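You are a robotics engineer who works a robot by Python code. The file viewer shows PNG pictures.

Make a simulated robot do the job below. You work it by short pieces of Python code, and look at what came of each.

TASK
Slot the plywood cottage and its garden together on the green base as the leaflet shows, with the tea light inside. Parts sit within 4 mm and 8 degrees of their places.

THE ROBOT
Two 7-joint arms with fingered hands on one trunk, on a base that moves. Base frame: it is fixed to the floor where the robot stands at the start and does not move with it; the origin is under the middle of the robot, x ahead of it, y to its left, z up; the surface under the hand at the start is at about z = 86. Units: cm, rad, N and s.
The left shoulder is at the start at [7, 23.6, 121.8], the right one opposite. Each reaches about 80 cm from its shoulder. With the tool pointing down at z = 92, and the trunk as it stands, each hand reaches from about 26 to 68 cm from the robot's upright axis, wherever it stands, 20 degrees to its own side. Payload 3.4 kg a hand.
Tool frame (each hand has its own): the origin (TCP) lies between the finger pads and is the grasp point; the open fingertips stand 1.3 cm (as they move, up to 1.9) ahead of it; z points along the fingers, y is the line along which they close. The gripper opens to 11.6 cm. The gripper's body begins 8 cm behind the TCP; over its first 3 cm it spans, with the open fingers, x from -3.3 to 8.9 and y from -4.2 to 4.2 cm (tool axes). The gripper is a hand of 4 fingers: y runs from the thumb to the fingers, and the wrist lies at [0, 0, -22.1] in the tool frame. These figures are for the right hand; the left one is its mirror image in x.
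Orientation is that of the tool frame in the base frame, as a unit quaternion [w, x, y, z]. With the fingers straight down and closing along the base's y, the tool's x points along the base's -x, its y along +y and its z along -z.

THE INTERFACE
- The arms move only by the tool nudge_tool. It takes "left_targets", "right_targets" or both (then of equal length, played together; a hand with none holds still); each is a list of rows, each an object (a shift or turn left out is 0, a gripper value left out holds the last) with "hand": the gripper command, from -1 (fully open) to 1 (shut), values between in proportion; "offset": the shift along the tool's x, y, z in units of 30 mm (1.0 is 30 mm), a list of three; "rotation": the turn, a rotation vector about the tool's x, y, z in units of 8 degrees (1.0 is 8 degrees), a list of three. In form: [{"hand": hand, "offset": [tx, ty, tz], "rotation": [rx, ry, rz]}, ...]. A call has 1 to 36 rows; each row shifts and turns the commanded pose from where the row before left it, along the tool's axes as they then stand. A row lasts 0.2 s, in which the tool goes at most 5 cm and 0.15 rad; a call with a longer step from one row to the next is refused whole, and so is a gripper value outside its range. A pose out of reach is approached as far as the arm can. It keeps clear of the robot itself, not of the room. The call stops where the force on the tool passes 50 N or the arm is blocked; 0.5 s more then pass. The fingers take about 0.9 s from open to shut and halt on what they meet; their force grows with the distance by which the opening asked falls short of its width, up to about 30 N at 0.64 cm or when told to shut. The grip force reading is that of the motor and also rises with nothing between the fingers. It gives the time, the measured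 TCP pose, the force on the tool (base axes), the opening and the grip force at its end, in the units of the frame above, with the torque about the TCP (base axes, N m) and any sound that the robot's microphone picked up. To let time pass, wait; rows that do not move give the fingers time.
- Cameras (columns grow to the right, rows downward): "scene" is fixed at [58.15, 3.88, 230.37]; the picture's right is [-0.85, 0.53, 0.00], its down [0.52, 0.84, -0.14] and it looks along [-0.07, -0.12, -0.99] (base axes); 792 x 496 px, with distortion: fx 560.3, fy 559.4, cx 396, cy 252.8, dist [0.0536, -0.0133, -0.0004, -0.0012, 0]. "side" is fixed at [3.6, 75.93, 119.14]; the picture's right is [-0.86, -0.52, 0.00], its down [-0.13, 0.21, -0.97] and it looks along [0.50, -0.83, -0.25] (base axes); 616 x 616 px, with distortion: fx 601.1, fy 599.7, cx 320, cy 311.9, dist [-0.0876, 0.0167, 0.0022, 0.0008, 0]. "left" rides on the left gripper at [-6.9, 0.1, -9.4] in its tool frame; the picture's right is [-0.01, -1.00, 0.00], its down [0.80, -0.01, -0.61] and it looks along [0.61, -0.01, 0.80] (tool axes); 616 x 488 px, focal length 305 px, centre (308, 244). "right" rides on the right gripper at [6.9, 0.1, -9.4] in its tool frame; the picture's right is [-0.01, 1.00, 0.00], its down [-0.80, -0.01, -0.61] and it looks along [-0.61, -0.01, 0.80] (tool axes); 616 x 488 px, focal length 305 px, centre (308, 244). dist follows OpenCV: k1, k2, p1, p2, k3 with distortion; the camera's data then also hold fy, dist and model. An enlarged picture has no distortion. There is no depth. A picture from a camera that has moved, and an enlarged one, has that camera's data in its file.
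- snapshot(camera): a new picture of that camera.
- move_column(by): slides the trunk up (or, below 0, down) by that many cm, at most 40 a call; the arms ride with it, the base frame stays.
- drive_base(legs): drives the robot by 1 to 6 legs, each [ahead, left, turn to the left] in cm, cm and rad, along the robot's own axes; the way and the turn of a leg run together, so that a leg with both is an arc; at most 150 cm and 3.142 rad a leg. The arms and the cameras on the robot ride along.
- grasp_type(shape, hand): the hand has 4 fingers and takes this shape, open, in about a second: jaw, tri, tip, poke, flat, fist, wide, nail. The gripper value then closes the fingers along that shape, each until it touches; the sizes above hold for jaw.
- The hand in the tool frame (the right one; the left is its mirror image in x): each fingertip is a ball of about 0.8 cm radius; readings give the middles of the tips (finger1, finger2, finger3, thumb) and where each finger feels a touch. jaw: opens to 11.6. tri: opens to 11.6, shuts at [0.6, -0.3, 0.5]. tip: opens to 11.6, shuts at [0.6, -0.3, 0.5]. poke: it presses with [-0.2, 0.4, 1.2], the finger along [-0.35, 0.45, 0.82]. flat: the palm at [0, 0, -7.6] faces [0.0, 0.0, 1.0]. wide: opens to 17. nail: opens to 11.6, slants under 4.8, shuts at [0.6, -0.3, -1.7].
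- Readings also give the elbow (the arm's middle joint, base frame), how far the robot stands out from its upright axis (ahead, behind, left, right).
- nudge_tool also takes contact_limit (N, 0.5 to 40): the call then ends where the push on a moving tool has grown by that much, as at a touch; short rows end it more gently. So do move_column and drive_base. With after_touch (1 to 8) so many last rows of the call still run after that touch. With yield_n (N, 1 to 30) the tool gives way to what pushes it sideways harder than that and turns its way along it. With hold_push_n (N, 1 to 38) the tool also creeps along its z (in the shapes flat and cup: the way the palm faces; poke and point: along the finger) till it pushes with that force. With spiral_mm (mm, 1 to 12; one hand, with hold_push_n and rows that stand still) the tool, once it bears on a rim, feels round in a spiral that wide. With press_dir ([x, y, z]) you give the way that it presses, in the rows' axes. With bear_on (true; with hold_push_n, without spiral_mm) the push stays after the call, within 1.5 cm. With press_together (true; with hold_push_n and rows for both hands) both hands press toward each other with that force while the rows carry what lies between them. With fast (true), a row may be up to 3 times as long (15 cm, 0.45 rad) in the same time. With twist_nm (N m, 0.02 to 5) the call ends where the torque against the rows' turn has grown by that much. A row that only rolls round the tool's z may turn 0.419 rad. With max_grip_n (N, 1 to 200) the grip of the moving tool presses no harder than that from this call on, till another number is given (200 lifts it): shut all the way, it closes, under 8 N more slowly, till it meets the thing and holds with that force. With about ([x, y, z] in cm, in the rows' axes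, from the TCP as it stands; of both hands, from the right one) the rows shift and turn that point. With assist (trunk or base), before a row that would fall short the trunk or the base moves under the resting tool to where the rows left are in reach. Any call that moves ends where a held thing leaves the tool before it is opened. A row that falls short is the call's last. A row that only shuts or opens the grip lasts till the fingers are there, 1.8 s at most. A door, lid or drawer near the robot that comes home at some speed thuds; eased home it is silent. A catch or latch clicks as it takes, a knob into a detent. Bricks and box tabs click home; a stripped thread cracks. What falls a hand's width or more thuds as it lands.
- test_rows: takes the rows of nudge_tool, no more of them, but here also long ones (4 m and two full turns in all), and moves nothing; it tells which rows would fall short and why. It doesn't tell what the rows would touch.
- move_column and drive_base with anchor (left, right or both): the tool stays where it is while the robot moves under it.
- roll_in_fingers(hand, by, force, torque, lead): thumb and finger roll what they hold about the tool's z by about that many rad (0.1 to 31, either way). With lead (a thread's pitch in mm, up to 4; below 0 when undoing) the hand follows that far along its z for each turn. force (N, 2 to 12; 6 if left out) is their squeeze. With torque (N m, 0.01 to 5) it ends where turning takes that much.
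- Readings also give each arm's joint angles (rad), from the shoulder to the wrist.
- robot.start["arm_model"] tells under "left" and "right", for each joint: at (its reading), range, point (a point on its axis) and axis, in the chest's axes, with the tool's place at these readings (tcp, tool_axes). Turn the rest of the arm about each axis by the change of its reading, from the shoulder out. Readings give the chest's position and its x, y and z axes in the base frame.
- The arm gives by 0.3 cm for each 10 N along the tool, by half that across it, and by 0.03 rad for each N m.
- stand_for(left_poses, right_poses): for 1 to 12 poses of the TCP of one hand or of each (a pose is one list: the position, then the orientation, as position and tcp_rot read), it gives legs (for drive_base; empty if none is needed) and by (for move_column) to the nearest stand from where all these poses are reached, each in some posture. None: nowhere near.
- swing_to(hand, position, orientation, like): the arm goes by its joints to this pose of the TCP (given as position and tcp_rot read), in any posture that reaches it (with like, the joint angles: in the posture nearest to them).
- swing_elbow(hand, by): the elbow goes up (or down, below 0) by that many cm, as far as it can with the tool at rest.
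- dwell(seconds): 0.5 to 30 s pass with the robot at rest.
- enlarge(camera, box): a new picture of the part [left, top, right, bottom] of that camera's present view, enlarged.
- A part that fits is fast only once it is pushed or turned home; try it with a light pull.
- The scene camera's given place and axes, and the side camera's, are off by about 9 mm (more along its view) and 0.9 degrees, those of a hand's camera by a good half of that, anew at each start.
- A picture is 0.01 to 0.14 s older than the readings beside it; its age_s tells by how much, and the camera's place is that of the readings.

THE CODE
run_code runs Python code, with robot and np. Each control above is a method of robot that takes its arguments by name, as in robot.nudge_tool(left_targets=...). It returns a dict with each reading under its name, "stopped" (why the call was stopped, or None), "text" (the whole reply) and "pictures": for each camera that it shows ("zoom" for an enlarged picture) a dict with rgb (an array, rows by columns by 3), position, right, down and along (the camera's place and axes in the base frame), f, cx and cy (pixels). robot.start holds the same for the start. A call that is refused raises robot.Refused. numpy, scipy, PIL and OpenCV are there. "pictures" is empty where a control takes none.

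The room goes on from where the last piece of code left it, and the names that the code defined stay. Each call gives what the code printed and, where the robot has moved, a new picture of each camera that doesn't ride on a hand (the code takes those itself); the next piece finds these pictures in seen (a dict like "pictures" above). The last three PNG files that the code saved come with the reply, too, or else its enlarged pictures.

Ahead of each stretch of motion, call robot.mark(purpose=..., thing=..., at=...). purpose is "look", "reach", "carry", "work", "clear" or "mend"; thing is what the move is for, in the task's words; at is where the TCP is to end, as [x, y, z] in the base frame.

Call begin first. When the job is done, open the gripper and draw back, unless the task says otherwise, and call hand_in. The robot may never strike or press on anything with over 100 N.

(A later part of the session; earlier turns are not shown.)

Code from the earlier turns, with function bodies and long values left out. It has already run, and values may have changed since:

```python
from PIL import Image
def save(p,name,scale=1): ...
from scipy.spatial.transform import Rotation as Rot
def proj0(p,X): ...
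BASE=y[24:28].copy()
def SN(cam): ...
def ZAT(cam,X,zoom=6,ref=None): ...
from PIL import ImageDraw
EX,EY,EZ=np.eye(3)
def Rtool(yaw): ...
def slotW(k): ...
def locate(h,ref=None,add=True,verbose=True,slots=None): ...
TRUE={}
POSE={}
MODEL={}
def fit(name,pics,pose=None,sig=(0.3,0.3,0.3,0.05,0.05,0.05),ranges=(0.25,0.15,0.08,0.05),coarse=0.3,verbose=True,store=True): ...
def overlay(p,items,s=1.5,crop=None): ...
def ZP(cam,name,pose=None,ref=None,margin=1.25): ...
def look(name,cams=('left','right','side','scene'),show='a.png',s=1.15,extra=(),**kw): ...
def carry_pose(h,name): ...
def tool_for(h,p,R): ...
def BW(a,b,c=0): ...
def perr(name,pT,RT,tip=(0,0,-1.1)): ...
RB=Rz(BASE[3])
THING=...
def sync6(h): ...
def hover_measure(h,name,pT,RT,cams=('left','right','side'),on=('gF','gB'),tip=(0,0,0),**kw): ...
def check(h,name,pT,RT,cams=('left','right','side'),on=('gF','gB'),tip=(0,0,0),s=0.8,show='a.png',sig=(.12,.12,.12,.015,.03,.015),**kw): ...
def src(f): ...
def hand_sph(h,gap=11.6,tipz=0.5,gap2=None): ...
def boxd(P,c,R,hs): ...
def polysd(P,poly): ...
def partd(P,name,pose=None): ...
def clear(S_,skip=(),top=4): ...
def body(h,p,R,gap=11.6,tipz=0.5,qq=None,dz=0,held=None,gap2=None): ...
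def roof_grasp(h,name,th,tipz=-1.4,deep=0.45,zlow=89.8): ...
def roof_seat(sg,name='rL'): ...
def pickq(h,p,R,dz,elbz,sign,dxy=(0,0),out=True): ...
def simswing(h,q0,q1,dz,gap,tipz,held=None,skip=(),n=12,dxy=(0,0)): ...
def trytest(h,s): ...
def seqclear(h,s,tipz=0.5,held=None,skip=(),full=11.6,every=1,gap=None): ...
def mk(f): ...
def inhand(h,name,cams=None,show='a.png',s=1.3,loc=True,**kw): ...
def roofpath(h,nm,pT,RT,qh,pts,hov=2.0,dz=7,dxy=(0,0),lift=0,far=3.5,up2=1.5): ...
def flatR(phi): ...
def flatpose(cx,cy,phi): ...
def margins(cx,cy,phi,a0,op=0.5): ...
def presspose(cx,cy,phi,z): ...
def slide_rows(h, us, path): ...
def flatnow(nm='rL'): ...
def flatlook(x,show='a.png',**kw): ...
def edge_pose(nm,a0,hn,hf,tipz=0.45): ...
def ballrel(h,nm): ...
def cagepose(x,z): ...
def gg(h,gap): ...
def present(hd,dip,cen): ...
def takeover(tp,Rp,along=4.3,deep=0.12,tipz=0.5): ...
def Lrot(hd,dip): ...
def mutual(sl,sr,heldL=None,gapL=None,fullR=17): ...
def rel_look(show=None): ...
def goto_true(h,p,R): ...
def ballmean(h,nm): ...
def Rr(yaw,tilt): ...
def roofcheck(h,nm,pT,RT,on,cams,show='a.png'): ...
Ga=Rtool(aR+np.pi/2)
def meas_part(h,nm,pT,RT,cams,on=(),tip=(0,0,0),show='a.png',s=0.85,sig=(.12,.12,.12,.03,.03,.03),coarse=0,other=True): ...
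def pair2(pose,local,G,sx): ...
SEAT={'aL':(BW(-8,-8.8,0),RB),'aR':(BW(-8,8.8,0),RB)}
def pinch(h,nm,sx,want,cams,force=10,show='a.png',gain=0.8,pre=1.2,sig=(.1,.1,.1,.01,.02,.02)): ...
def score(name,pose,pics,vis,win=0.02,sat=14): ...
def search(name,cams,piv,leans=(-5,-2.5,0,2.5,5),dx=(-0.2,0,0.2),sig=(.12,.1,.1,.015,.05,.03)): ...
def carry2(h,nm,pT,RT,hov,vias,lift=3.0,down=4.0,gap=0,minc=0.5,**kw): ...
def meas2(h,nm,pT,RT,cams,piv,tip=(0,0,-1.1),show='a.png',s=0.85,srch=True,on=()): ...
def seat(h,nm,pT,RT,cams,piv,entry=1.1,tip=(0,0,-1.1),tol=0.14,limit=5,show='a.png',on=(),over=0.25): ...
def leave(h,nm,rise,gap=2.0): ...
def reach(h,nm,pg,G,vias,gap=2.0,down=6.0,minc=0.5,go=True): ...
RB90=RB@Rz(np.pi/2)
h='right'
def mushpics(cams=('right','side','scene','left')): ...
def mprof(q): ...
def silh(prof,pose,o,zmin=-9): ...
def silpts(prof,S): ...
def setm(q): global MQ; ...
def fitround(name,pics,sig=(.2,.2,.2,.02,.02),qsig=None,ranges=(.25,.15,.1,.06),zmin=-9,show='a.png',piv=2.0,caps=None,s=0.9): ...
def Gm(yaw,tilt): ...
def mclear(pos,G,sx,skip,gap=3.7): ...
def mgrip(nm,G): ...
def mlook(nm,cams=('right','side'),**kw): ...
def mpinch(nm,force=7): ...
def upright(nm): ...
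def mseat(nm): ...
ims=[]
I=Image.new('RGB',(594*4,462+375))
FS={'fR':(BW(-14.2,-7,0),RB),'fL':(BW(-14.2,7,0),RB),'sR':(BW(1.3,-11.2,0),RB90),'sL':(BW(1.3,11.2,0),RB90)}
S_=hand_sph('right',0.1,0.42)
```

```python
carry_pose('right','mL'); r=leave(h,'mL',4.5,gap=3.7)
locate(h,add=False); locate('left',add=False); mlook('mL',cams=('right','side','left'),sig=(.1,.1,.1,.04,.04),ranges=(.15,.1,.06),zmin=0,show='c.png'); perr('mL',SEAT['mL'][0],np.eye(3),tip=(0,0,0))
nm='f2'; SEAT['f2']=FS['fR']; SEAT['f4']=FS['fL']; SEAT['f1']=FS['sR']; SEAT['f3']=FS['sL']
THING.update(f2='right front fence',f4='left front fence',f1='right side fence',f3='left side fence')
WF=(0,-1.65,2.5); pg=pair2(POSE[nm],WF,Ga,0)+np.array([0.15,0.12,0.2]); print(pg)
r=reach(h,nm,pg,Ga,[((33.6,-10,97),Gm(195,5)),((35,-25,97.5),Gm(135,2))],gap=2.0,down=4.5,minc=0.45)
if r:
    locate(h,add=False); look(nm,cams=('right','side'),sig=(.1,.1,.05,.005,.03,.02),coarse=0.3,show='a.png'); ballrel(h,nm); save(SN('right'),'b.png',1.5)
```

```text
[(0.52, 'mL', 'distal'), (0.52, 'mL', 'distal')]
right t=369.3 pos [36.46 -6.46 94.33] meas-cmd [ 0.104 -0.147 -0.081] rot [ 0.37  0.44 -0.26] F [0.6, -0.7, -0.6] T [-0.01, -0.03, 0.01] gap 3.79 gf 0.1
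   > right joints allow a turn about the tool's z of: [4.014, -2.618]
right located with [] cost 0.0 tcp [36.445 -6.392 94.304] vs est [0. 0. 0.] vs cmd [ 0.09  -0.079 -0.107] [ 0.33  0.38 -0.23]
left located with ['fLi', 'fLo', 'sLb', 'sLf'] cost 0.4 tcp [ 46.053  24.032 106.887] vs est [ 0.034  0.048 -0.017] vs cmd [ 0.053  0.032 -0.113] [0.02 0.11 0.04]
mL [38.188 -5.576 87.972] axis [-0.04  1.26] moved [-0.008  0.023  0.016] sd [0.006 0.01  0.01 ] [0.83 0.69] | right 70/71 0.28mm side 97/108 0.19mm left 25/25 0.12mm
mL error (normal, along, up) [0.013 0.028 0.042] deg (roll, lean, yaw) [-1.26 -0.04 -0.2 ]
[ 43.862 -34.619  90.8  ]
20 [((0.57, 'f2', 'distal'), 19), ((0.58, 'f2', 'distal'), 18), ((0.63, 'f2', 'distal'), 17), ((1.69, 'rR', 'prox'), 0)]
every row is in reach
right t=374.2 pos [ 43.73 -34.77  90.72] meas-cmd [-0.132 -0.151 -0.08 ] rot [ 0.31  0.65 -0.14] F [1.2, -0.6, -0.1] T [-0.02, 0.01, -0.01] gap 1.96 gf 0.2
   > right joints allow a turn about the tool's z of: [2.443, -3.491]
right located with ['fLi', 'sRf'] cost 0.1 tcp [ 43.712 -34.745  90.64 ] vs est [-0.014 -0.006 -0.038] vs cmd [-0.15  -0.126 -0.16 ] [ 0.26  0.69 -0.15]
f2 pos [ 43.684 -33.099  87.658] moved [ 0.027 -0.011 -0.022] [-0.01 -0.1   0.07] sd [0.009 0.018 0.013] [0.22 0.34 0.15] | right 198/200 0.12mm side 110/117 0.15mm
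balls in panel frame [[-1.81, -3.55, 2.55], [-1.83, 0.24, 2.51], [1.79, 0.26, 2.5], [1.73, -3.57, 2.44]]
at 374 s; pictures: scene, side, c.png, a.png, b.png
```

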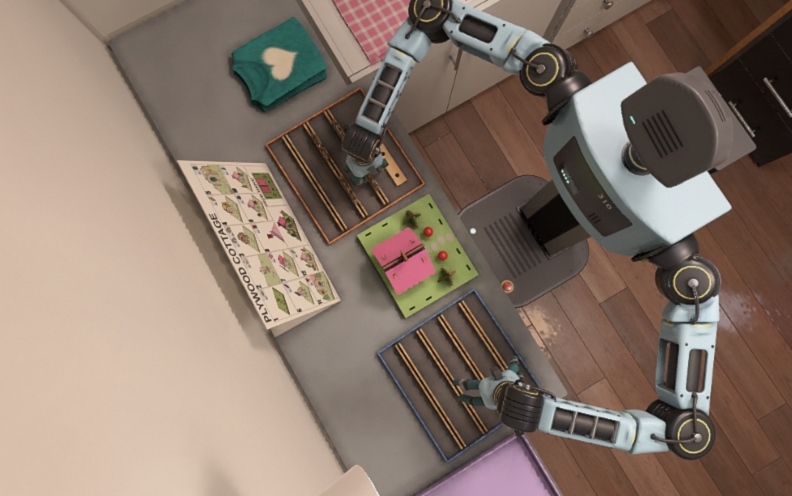

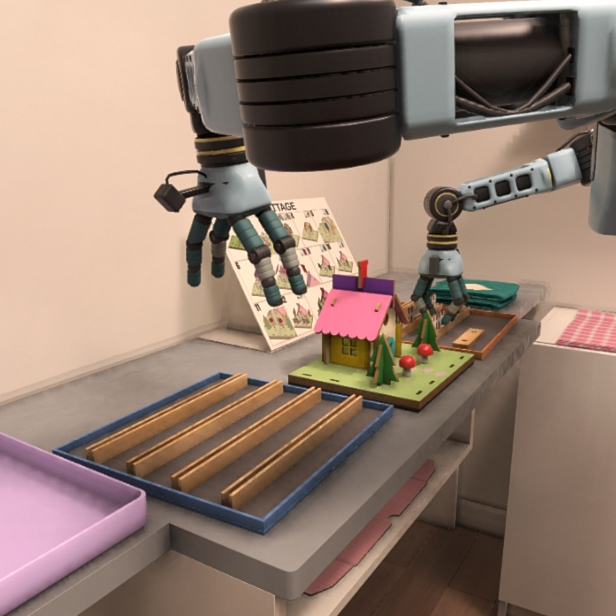

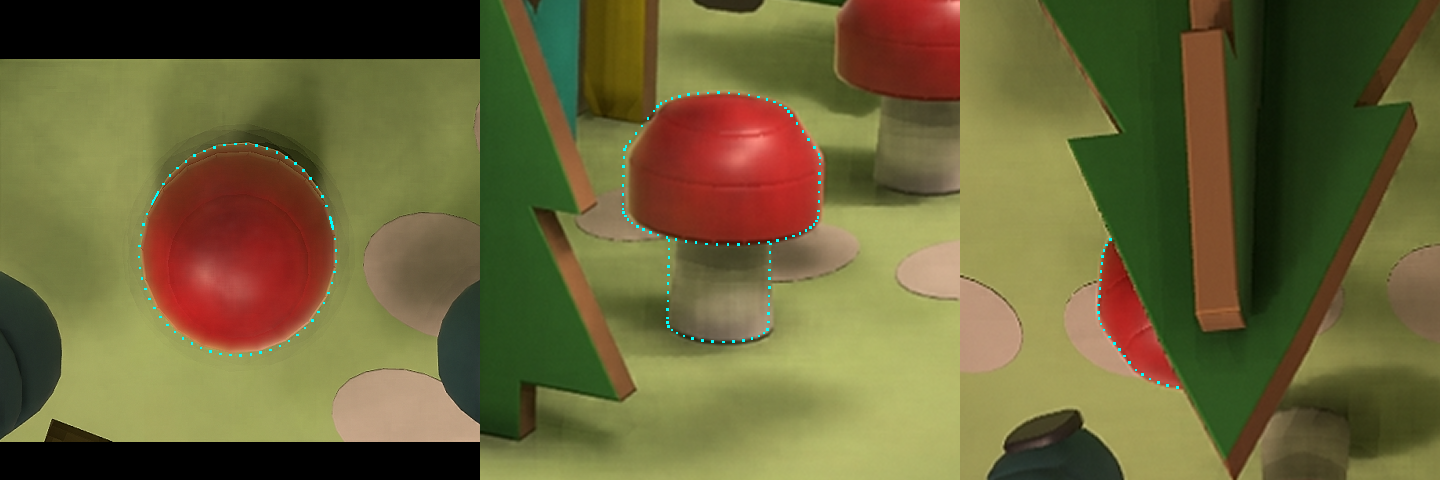

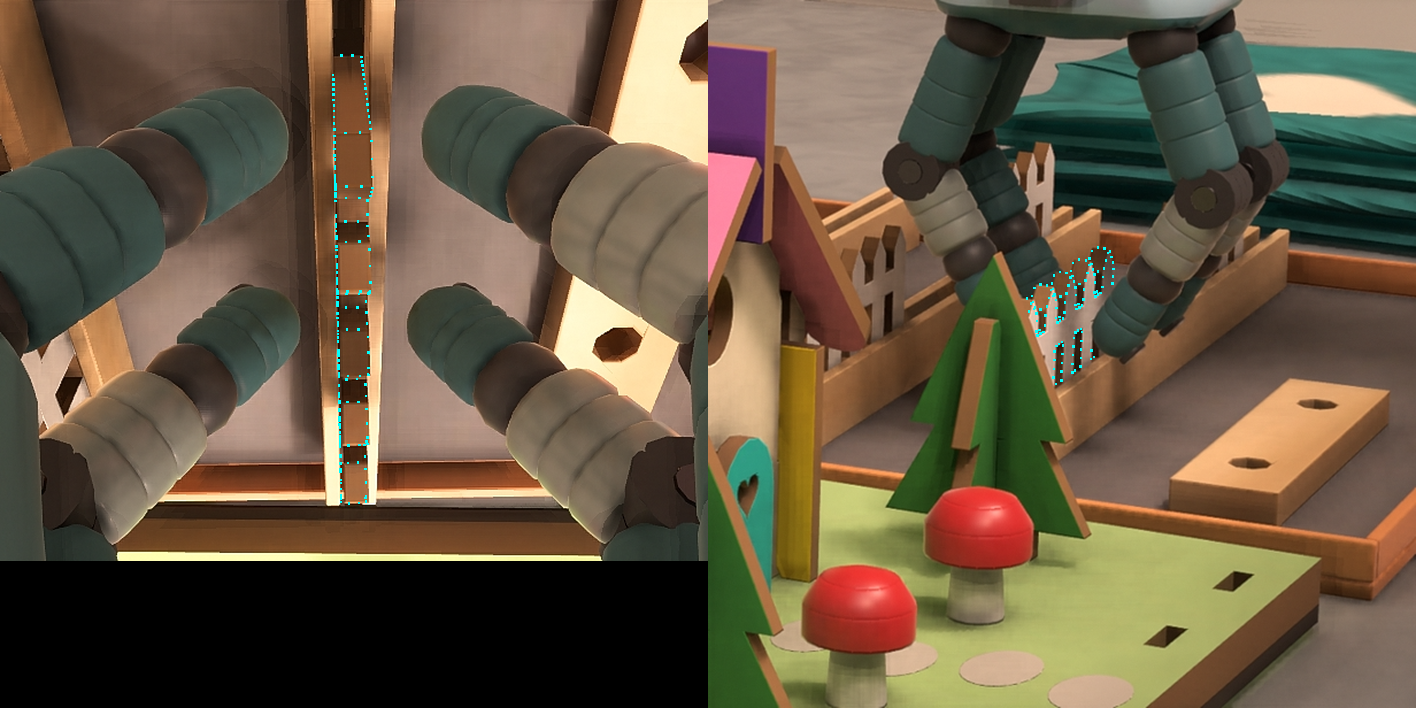

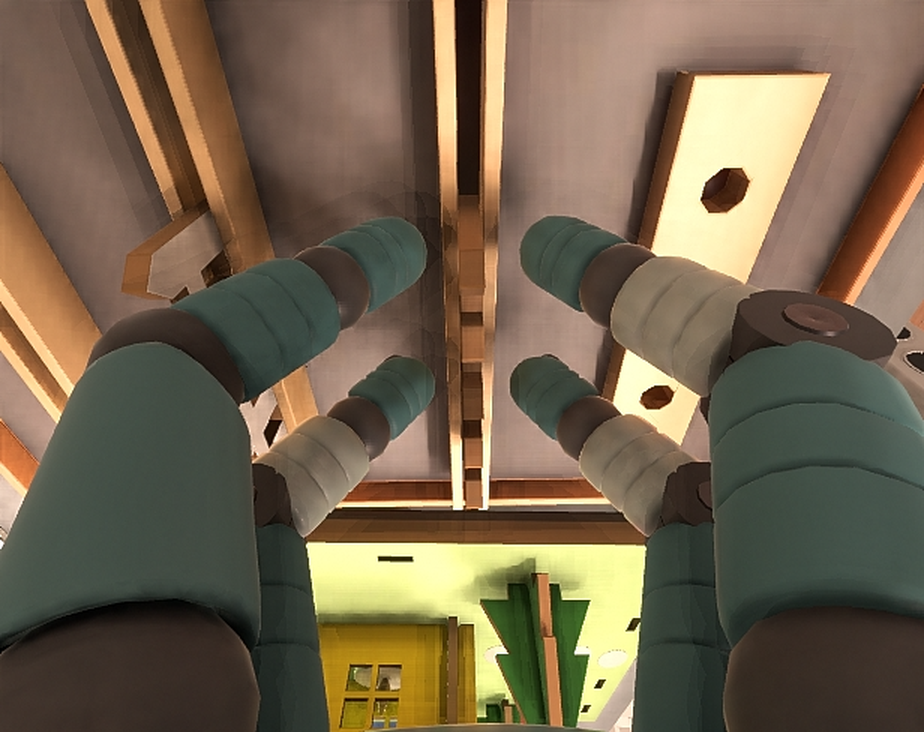

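```python
r=pinch(h,nm,0,WF,('right','side'),force=14); ballrel(h,nm)
save(SN('right'),'b.png',1.5)
pT,RT=SEAT[nm]; tp,TT=tool_for(h,pT,RT); print(tp,TT.round(3),clear(body(h,tp,TT,0.1,0.42),skip=('base',nm)))
```

```text
f2 pos [ 43.689 -33.098  87.657] moved [ 0.003  0.002 -0.001] [-0.07 -0.07 -0.02] sd [0.009 0.02  0.013] [0.3  0.35 0.15] | right 192/196 0.12mm side 111/116 0.16mm
grip point [-0.033 -1.647  2.56 ]
right t=375.6 pos [ 43.71 -34.78  90.57] meas-cmd [-0.179 -0.16  -0.23 ] rot [ 0.31  0.65 -0.31] F [0.0, -0.2, 0.2] T [0.01, 0.03, -0.05] gap 1.19 gf 13.5
   > right_touch: [[1.82, 0.08, 0.17], [-1.86, 0.21, 0.23], [-1.9, -0.24, 0.18], [1.91, -0.43, 0.16]]
   > right joints allow a turn about the tool's z of: [2.443, -3.491]
[[1.91, 0.7, 0.14], [-1.93, 0.63, 0.26], [-1.92, -0.79, 0.17], [1.95, -0.93, 0.26]]
[(12.7, [-0.1, 1.7, 0.3]), (12.36, [-0.2, 1.2, 0.2]), (12.35, [-0.3, 0.7, 0.1]), (12.33, [-0.2, 1.3, 0.3])]
f2 pos [ 43.662 -33.088  87.714] moved [ 0.013 -0.007  0.013] [-0.21 -0.41 -0.04] sd [0.011 0.019 0.012] [0.28 0.33 0.15] | right 115/117 0.10mm side 71/77 0.14mm
[-1.635 -0.036  2.931] [[-0.01, -1.0, -0.012], [-1.0, 0.01, -0.005], [0.005, 0.012, -1.0]]
balls in panel frame [[-0.79, -3.57, 2.74], [-0.68, 0.27, 2.67], [0.74, 0.24, 2.77], [0.84, -3.63, 2.63]]
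[ 33.59  -17.868  90.841] [[-0.012 -1.     0.005]
 [-1.     0.012  0.012]
 [-0.012 -0.005 -1.   ]] [(1.13, 'bL', 'prox'), (1.28, 'aL', 'prox'), (2.37, 'mR', 'distal'), (3.57, 'table', 'distal')]
at 376 s; pictures: scene, side, a.png, b.png
```

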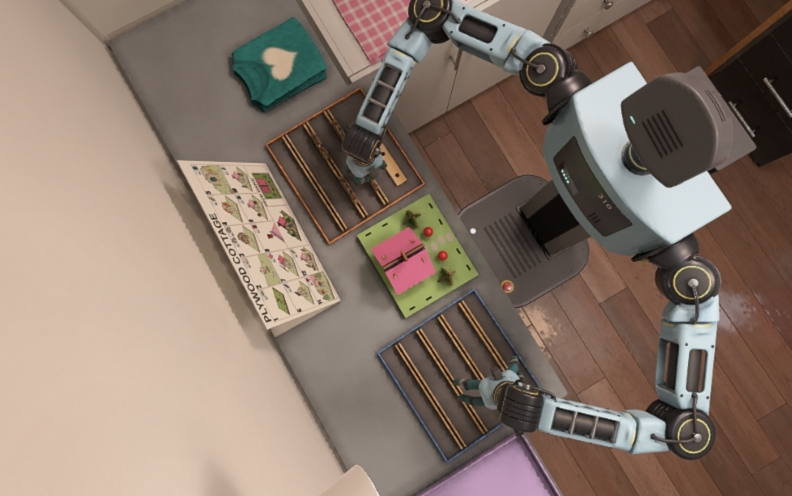

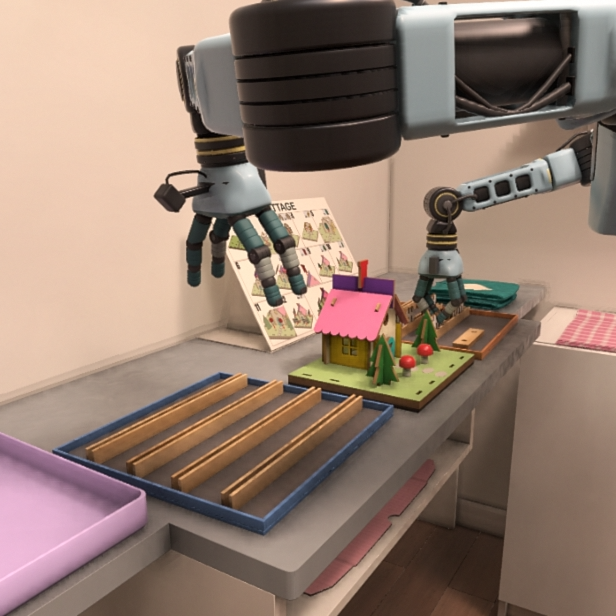

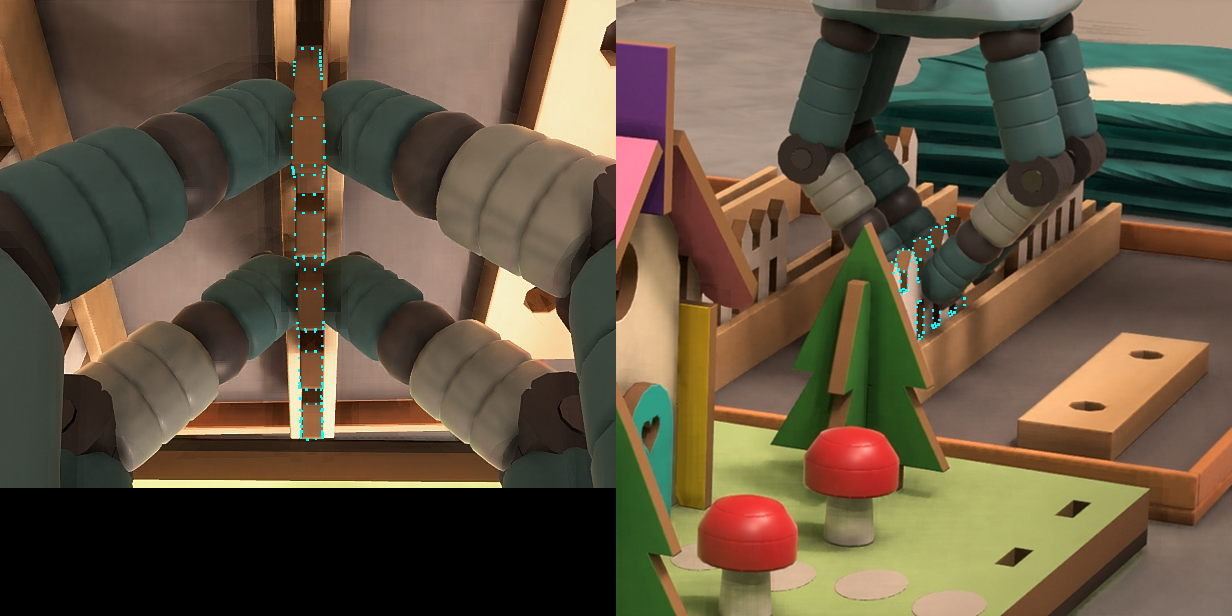

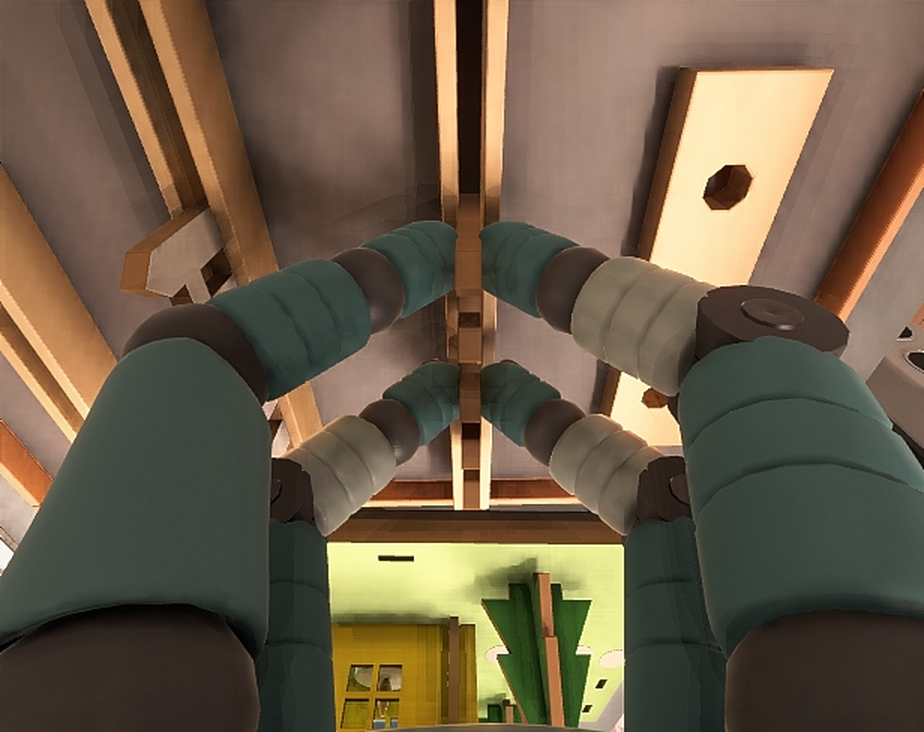

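```python
def drawsph(p,S_,s=1.5):
    I=Image.fromarray(p['rgb']); I=I.resize((int(I.width*s),int(I.height*s)),Image.LANCZOS); D=ImageDraw.Draw(I)
    for x,y,z,r_,tg in S_:
        X=np.array([x,y,z]); v=X-p['position']; L=np.linalg.norm(v); v/=L; a=np.cross(v,EZ); a/=np.linalg.norm(a); b=np.cross(v,a)
        th=np.linspace(0,2*np.pi,40); P=X-v*r_*r_/L+r_*np.sqrt(1-(r_/L)**2)*(np.outer(np.cos(th),a)+np.outer(np.sin(th),b))
        D.line([tuple(q) for q in proj0(p,P)*s],fill=(0,255,255),width=1)
    return I
t,T=TRUE[h]; S_=hand_sph(h,0.0,0.2); S_=S_[[k+j for k in(0,15,30,45) for j in(6,14)]]; S_[:,3]=np.tile([1.0,0.8],4); S_[:,:3]=t+S_[:,:3]@T.T
pz=ZAT('side',t+EZ*2); drawsph(pz,S_).save('a.png'); drawsph(SN('right'),S_).save('b.png')
```

```text
at 376 s; pictures: a.png, b.png
```

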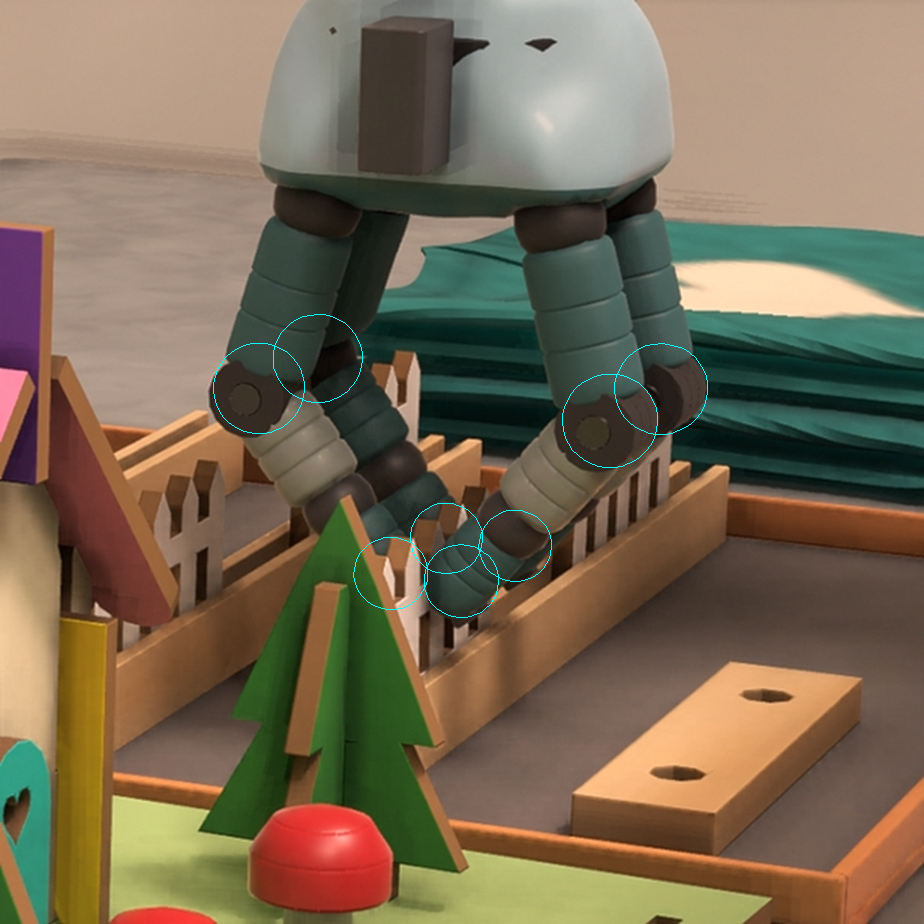

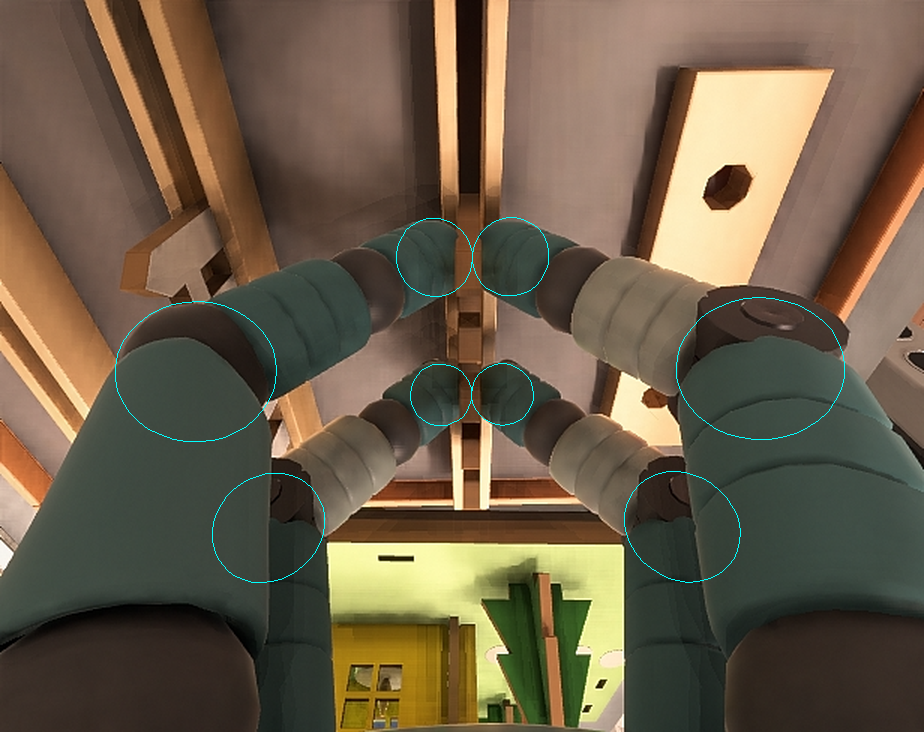

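```python
r=carry2(h,nm,pT,RT,1.8,[(35.5,-27,96)],lift=4.0,down=3.0,gap=0.4)
e,a=meas2(h,nm,pT,RT,('right','left','side','scene'),WF); ballrel(h,nm)
```

```text
11 [((1.63, 'bL', 'prox'), 10), ((1.76, 'bL', 'prox'), 9), ((1.81, 'table', 'held'), 0), ((2.29, 'bL', 'prox'), 8), ((2.69, 'bL', 'distal'), 6)]
right t=378.3 pos [ 33.5  -17.89  92.6 ] meas-cmd [-0.09  -0.022 -0.041] rot [ 0.44  0.61 -0.13] F [0.3, 0.8, -0.7] T [0.02, -0.01, -0.01] gap 1.2 gf 13.6
   > right_touch: [[1.82, 0.18, 0.25], [-1.98, 0.21, 0.25], [-1.77, -0.27, 0.15], [1.88, -0.43, 0.17]]
   > right joints allow a turn about the tool's z of: [2.269, -4.363]
right located with ['fLo'] cost 0.1 tcp [ 33.52  -17.922  92.694] vs est [ 0.009 -0.015 -0.027] vs cmd [-0.07  -0.054  0.053] [ 0.38  0.66 -0.1 ]
[(13.0, [0.1, 0.9, 0.5]), (13.0, [0.1, 0.9, 0.5]), (13.0, [0.1, 0.9, 0.5])]
f2 pos [ 33.505 -16.207  89.801] moved [-0.001  0.001  0.002] [ 0.03  0.01 -0.01] sd [0.005 0.013 0.01 ] [0.22 0.16 0.09] | right 168/170 0.08mm left 176/179 0.07mm side 172/176 0.10mm scene 67/69 0.09mm
f2 error (normal, along, up) [-0.185  0.     1.872] deg (roll, lean, yaw) [0.55 1.6  0.42]
balls in panel frame [[-0.76, -3.63, 2.76], [-0.66, 0.26, 2.65], [0.75, 0.22, 2.77], [0.82, -3.65, 2.65]]
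at 378 s; pictures: scene, side, a.png
```

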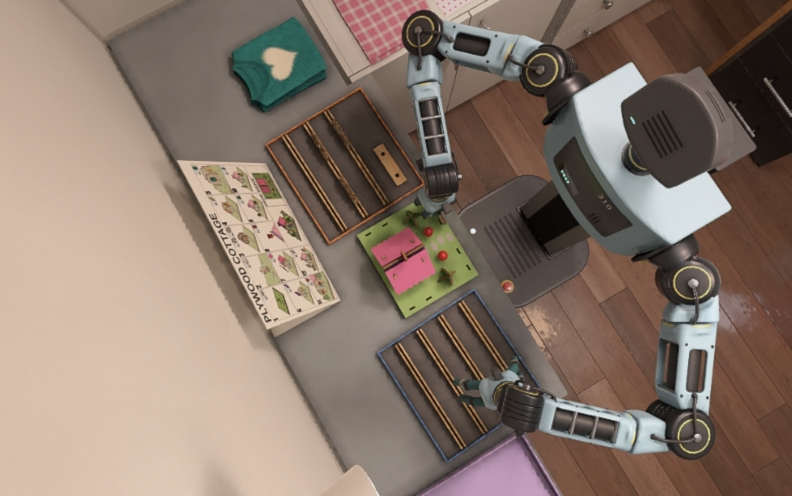

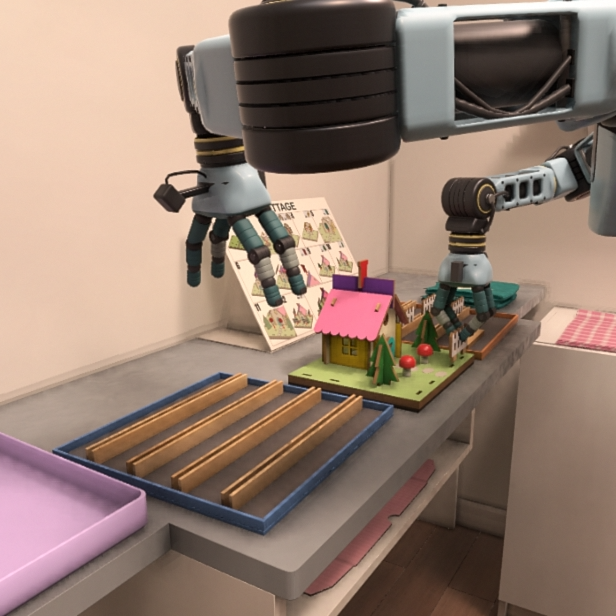

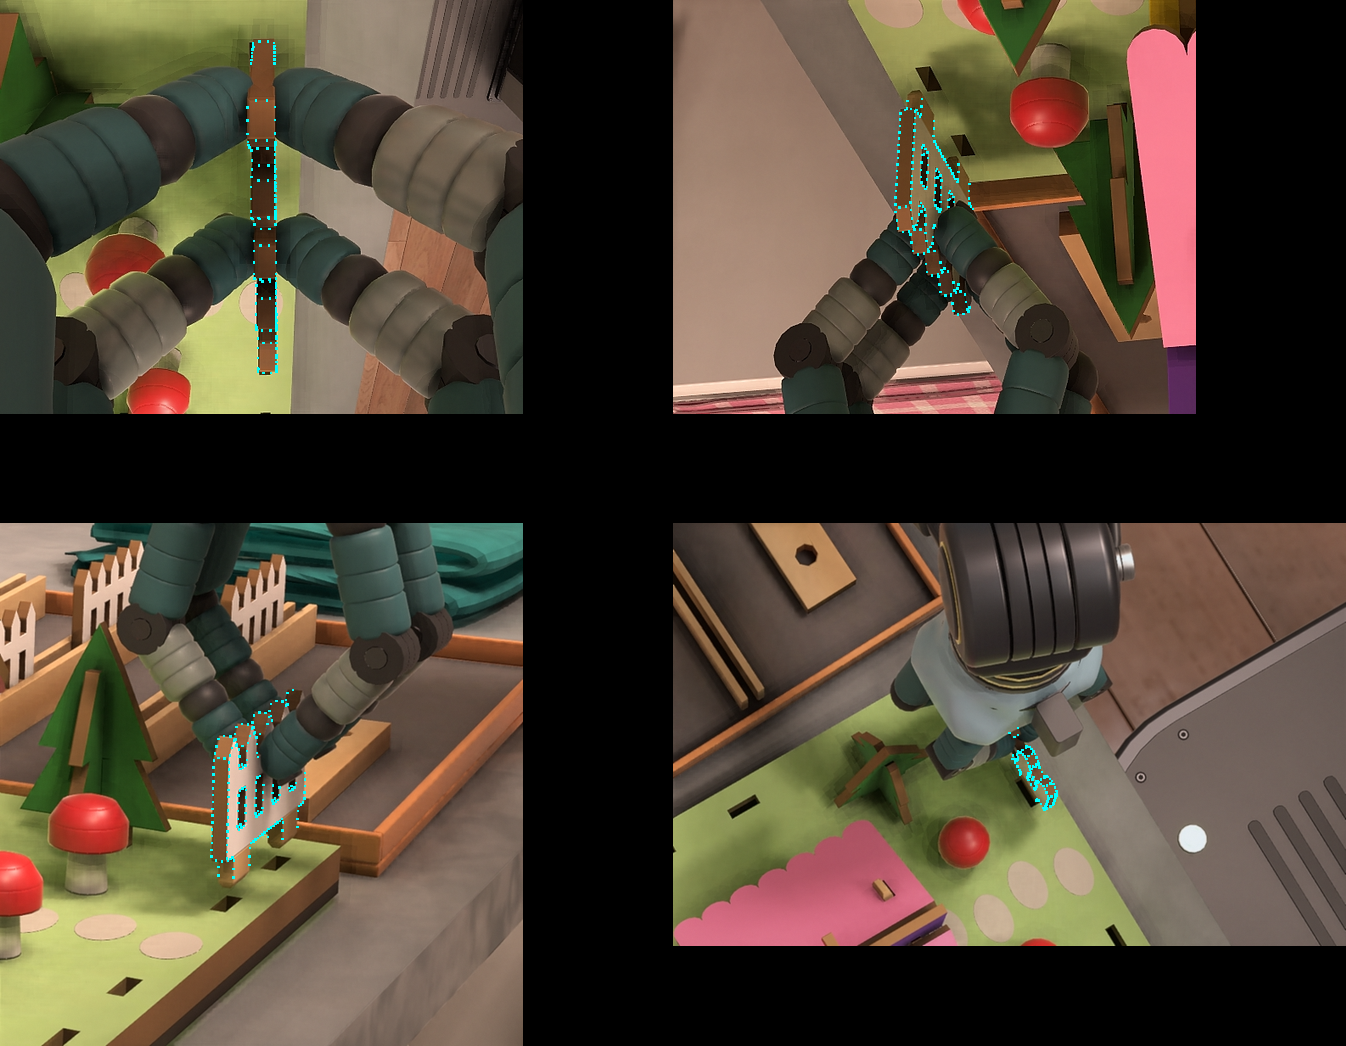

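```python
r=seat(h,nm,pT,RT,('right','left','side'),WF)
```

```text
right t=379.5 pos [ 33.51 -17.87  92.16] meas-cmd [-0.141 -0.04   0.025] rot [ 0.59  0.51 -0.2 ] F [-0.6, 0.6, 0.6] T [-0.02, 0.02, -0.02] gap 1.17 gf 13.6
   > right_touch: [[1.78, 0.06, 0.17], [-1.92, 0.18, 0.17], [-1.76, -0.35, 0.26], [1.92, -0.38, 0.12]]
   > right joints allow a turn about the tool's z of: [2.269, -4.363]
right located with ['fLo'] cost 0.9 tcp [ 33.623 -17.783  92.184] vs est [0.103 0.004 0.008] vs cmd [-0.028  0.047  0.049] [ 0.56  0.54 -0.27]
f2 pos [ 33.713 -16.159  89.344] moved [-0.004 -0.074  0.063] [ 0.13 -0.18 -0.01] sd [0.005 0.014 0.01 ] [0.22 0.17 0.09] | right 175/177 0.08mm left 177/178 0.08mm side 167/171 0.08mm
f2 error (normal, along, up) [0.058 0.044 1.414] deg (roll, lean, yaw) [ 0.3  -0.3  -0.19]
right t=382.2 pos [ 33.45 -17.89  90.79] meas-cmd [-0.169 -0.036  0.31 ] rot [ 0.4   0.38 -0.56] F [0.3, 0.0, 1.5] T [0.03, -0.03, -0.01] gap 1.17 gf 14.2
STOPPED: stopped in row 10 (right hand): the force on the tool changed by as much as was asked; the commanded pose now lies on the row's line, as far along as the tool got
   > right_touch: [[1.83, 0.08, 0.23], [-1.91, 0.17, 0.26], [-1.74, -0.2, 0.15], [1.88, -0.4, 0.22]]
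   > right joints allow a turn about the tool's z of: [2.443, -4.363]
   > stopped in row 10 (right hand): the force on the tool changed by as much as was asked; the commanded pose now lies on the row's line, as far along as the tool got
right located with ['fLo'] cost 0.0 tcp [ 33.508 -17.833  90.804] vs est [-0.008 -0.008 -0.017] vs cmd [-0.111  0.021  0.324] [ 0.38  0.47 -0.51]
f2 pos [ 33.645 -16.227  87.959] moved [0.032 0.002 0.008] [ 0.16 -0.98  0.08] sd [0.005 0.013 0.009] [0.22 0.18 0.09] | right 128/128 0.05mm left 164/164 0.08mm side 150/153 0.08mm
f2 error (normal, along, up) [-0.015 -0.029  0.029] deg (roll, lean, yaw) [-0.03 -1.06 -0.14]
at 382 s; pictures: scene, side, a.png
```

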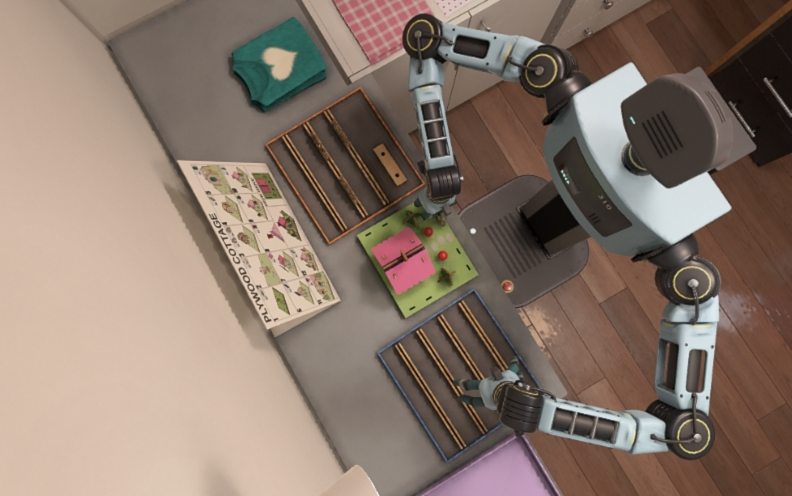

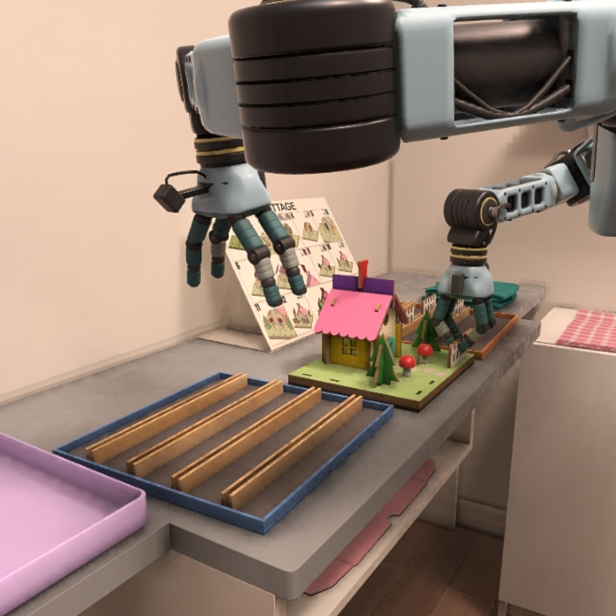

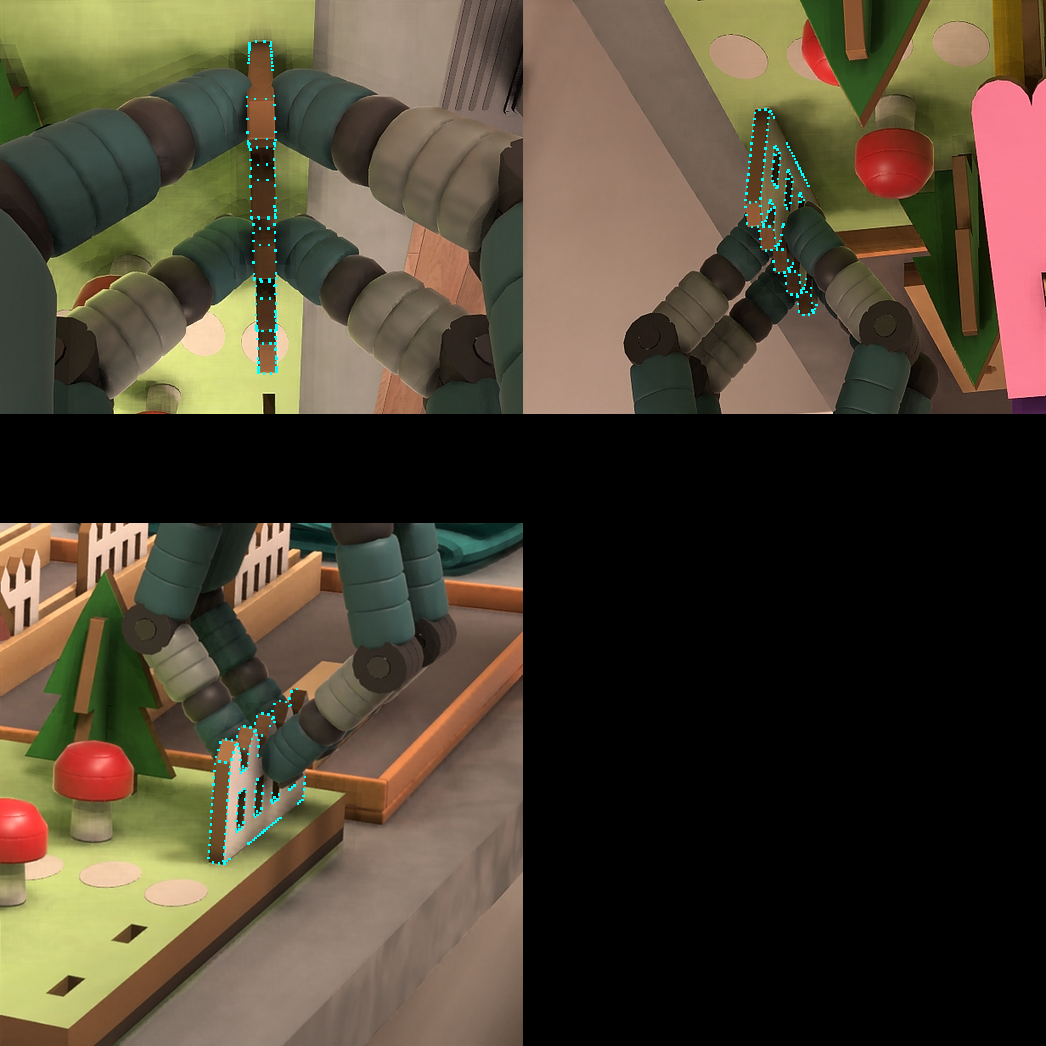

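```python
r=leave(h,nm,3.5,gap=1.6); print(r['right_fingertips'])
locate(h,add=False); look(nm,show=None,sig=(.1,.1,.05,.02,.03,.02),coarse=0,ranges=(.12,.08,.05)); perr(nm,*SEAT[nm],tip=(0,0,0))
nm='f4'; WF=(0,1.65,2.45); pg=pair2(POSE[nm],WF,Ga,0)+np.array([0.17,0.15,0.15]); print(pg)
r=reach(h,nm,pg,Ga,[(33.8,-23,96),(40,-39,96)],gap=2.0,down=4.0,minc=0.45)
if r:
    locate(h,add=False); look(nm,cams=('right','side'),sig=(.1,.1,.05,.005,.03,.02),coarse=0.3,show='a.png'); ballrel(h,nm)
```

```text
[(0.43, 'f2', 'distal'), (0.44, 'f2', 'distal')]
right t=384.4 pos [ 33.52 -17.93  94.17] meas-cmd [ 0.012 -0.097 -0.104] rot [ 0.48  0.46 -0.56] F [-0.5, 0.2, 0.1] T [-0.01, 0.02, -0.01] gap 1.6 gf 0.1
   > right joints allow a turn about the tool's z of: [1.745, -4.363]
[[1.9, 0.87, 0.17], [-1.92, 1.04, 0.24], [-1.89, -1.21, 0.18], [1.94, -1.2, 0.18]]
right located with ['sRf'] cost 0.1 tcp [ 33.552 -17.879  94.273] vs est [0.007 0.025 0.012] vs cmd [ 0.044 -0.046 -0.001] [ 0.46  0.48 -0.48]
f2 pos [ 33.624 -16.266  87.956] moved [-0.    -0.043 -0.002] [0.2  0.83 0.65] sd [0.006 0.016 0.011] [0.26 0.22 0.11] | left 56/224 0.14mm right 114/195 0.15mm side 78/226 0.22mm scene 22/80 0.17mm
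f2 error (normal, along, up) [-0.036 -0.068  0.027] deg (roll, lean, yaw) [ 0.16 -0.23  0.51]
[ 44.306 -45.286  90.684]
13 [((0.55, 'f4', 'distal'), 12), ((0.56, 'f4', 'distal'), 11), ((0.62, 'f4', 'distal'), 10), ((1.68, 'f2', 'distal'), 0)]
every row is in reach
right t=387.4 pos [ 43.99 -45.59  90.3 ] meas-cmd [-0.316 -0.304 -0.384] rot [-0.01  0.32 -0.14] F [0.0, 0.1, 1.1] T [0.01, 0.01, -0.02] gap 2.04 gf 0.1
   > right joints allow a turn about the tool's z of: [2.793, -3.142]
right located with ['sRf'] cost 0.7 tcp [ 44.046 -45.463  90.466] vs est [-0.007  0.029  0.086] vs cmd [-0.26  -0.177 -0.218] [ 0.03  0.41 -0.13]
f4 pos [ 44.209 -47.111  87.658] moved [ 0.007 -0.026 -0.006] [-0.   -0.28 -0.09] sd [0.013 0.016 0.015] [0.22 0.4  0.14] | right 158/158 0.10mm side 129/131 0.10mm
balls in panel frame [[-1.9, -0.36, 2.31], [-1.9, 3.54, 2.34], [1.7, 3.55, 2.23], [1.71, -0.24, 2.41]]
at 387 s; pictures: scene, side, a.png
```

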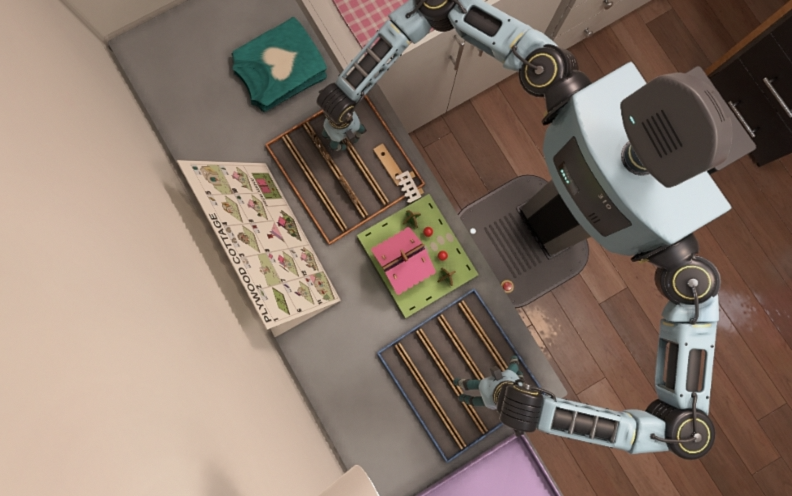

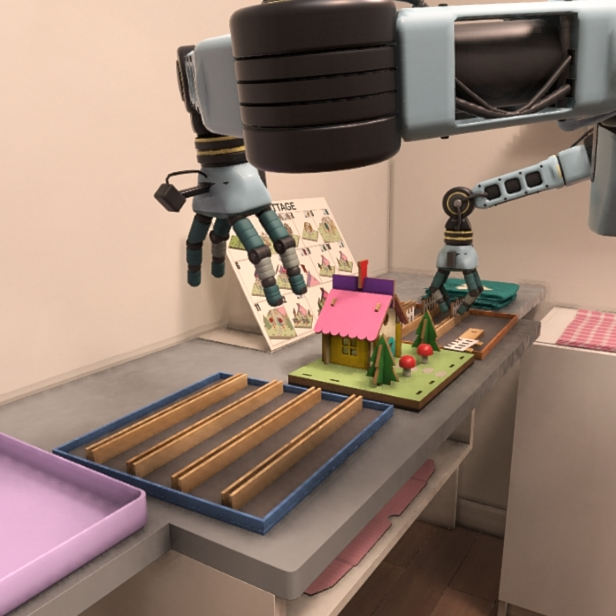

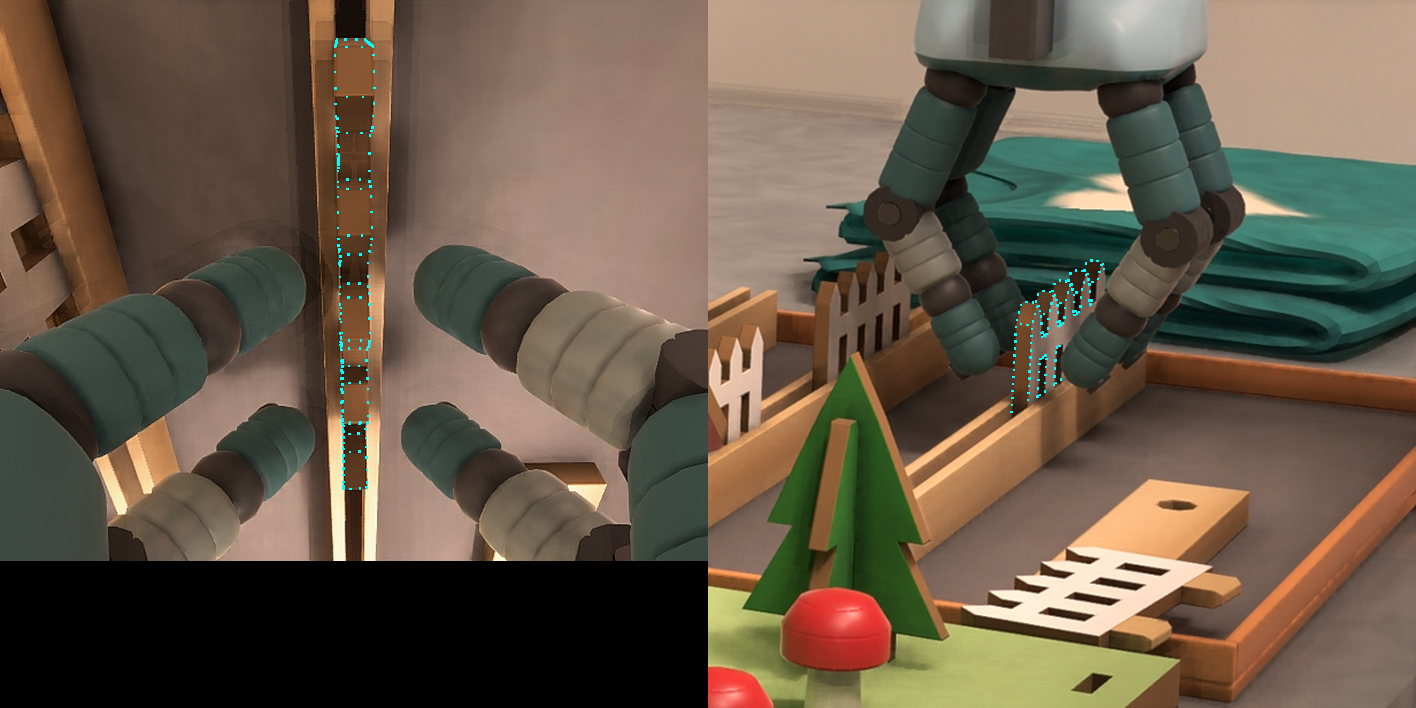

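```python
save(ZAT('scene',np.array([36.5,-26,88.])),'a.png',1.6); save(ZAT('side',np.array([36.5,-26,88.])),'b.png',1.6); locate('left',add=False); save(ZAT('left',np.array([36.5,-26,88.])),'c.png',1.6)
print(r['text'])
```

```text
left located with ['fLi', 'fLo', 'sLb', 'sLf'] cost 1.2 tcp [ 46.014  23.919 106.917] vs est [-0.032  0.032  0.054] vs cmd [ 0.014 -0.081 -0.083] [0.09 0.06 0.1 ]
clock: 387.4
left_position: [46.0, 23.88, 106.76]
left_tcp_rot: [-0.054, -0.641, 0.763, -0.066]
left_force: [-1.4, -0.4, 0.0]
left_wrist_torque: [0.0, -0.02, 0.0]
left_finger_gap: 11.95
left_gripper_force: 0.1
left_shape: wide
left_fingertips: [[-1.91, 6.78, 0.36], [1.96, 6.74, 0.29], [1.94, -6.85, 0.43], [-1.82, -6.8, 0.41]]
left_joint angles: [1.216, 1.066, -1.134, 1.871, -1.574, 1.616, 0.597]
left_elbow: [22.02, 46.12, 124.2]
right_position: [43.99, -45.59, 90.3]
right_tcp_rot: [0.002, 0.72, -0.694, -0.002]
right_force: [0.0, 0.1, 1.1]
right_wrist_torque: [0.01, 0.01, -0.02]
right_finger_gap: 2.04
right_gripper_force: 0.1
right_shape: wide
right_fingertips: [[2.01, 1.8, 0.51], [-1.89, 1.8, 0.49], [-1.9, -1.8, 0.56], [1.89, -1.81, 0.38]]
right_joint angles: [0.911, 1.297, -1.255, 1.527, -1.73, 1.246, 0.192]
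right_elbow: [15.49, -49.07, 122.8]
right joints allow a turn about the tool's z of: [2.793, -3.142]
trunk travel left (down, up): [-79.0, 15.0]
robot x, y, heading: [0.24, -0.32, -0.0]
stands out: [54.2, 26.3, 53.5, 55.3]
chest position: [0.4, -0.1, 128.33]
chest axes: [[1.0, 0.0, -0.0024], [0.0, 1.0, 0.0005], [0.0024, -0.0005, 1.0]]
at 387 s; pictures: a.png, b.png, c.png
```

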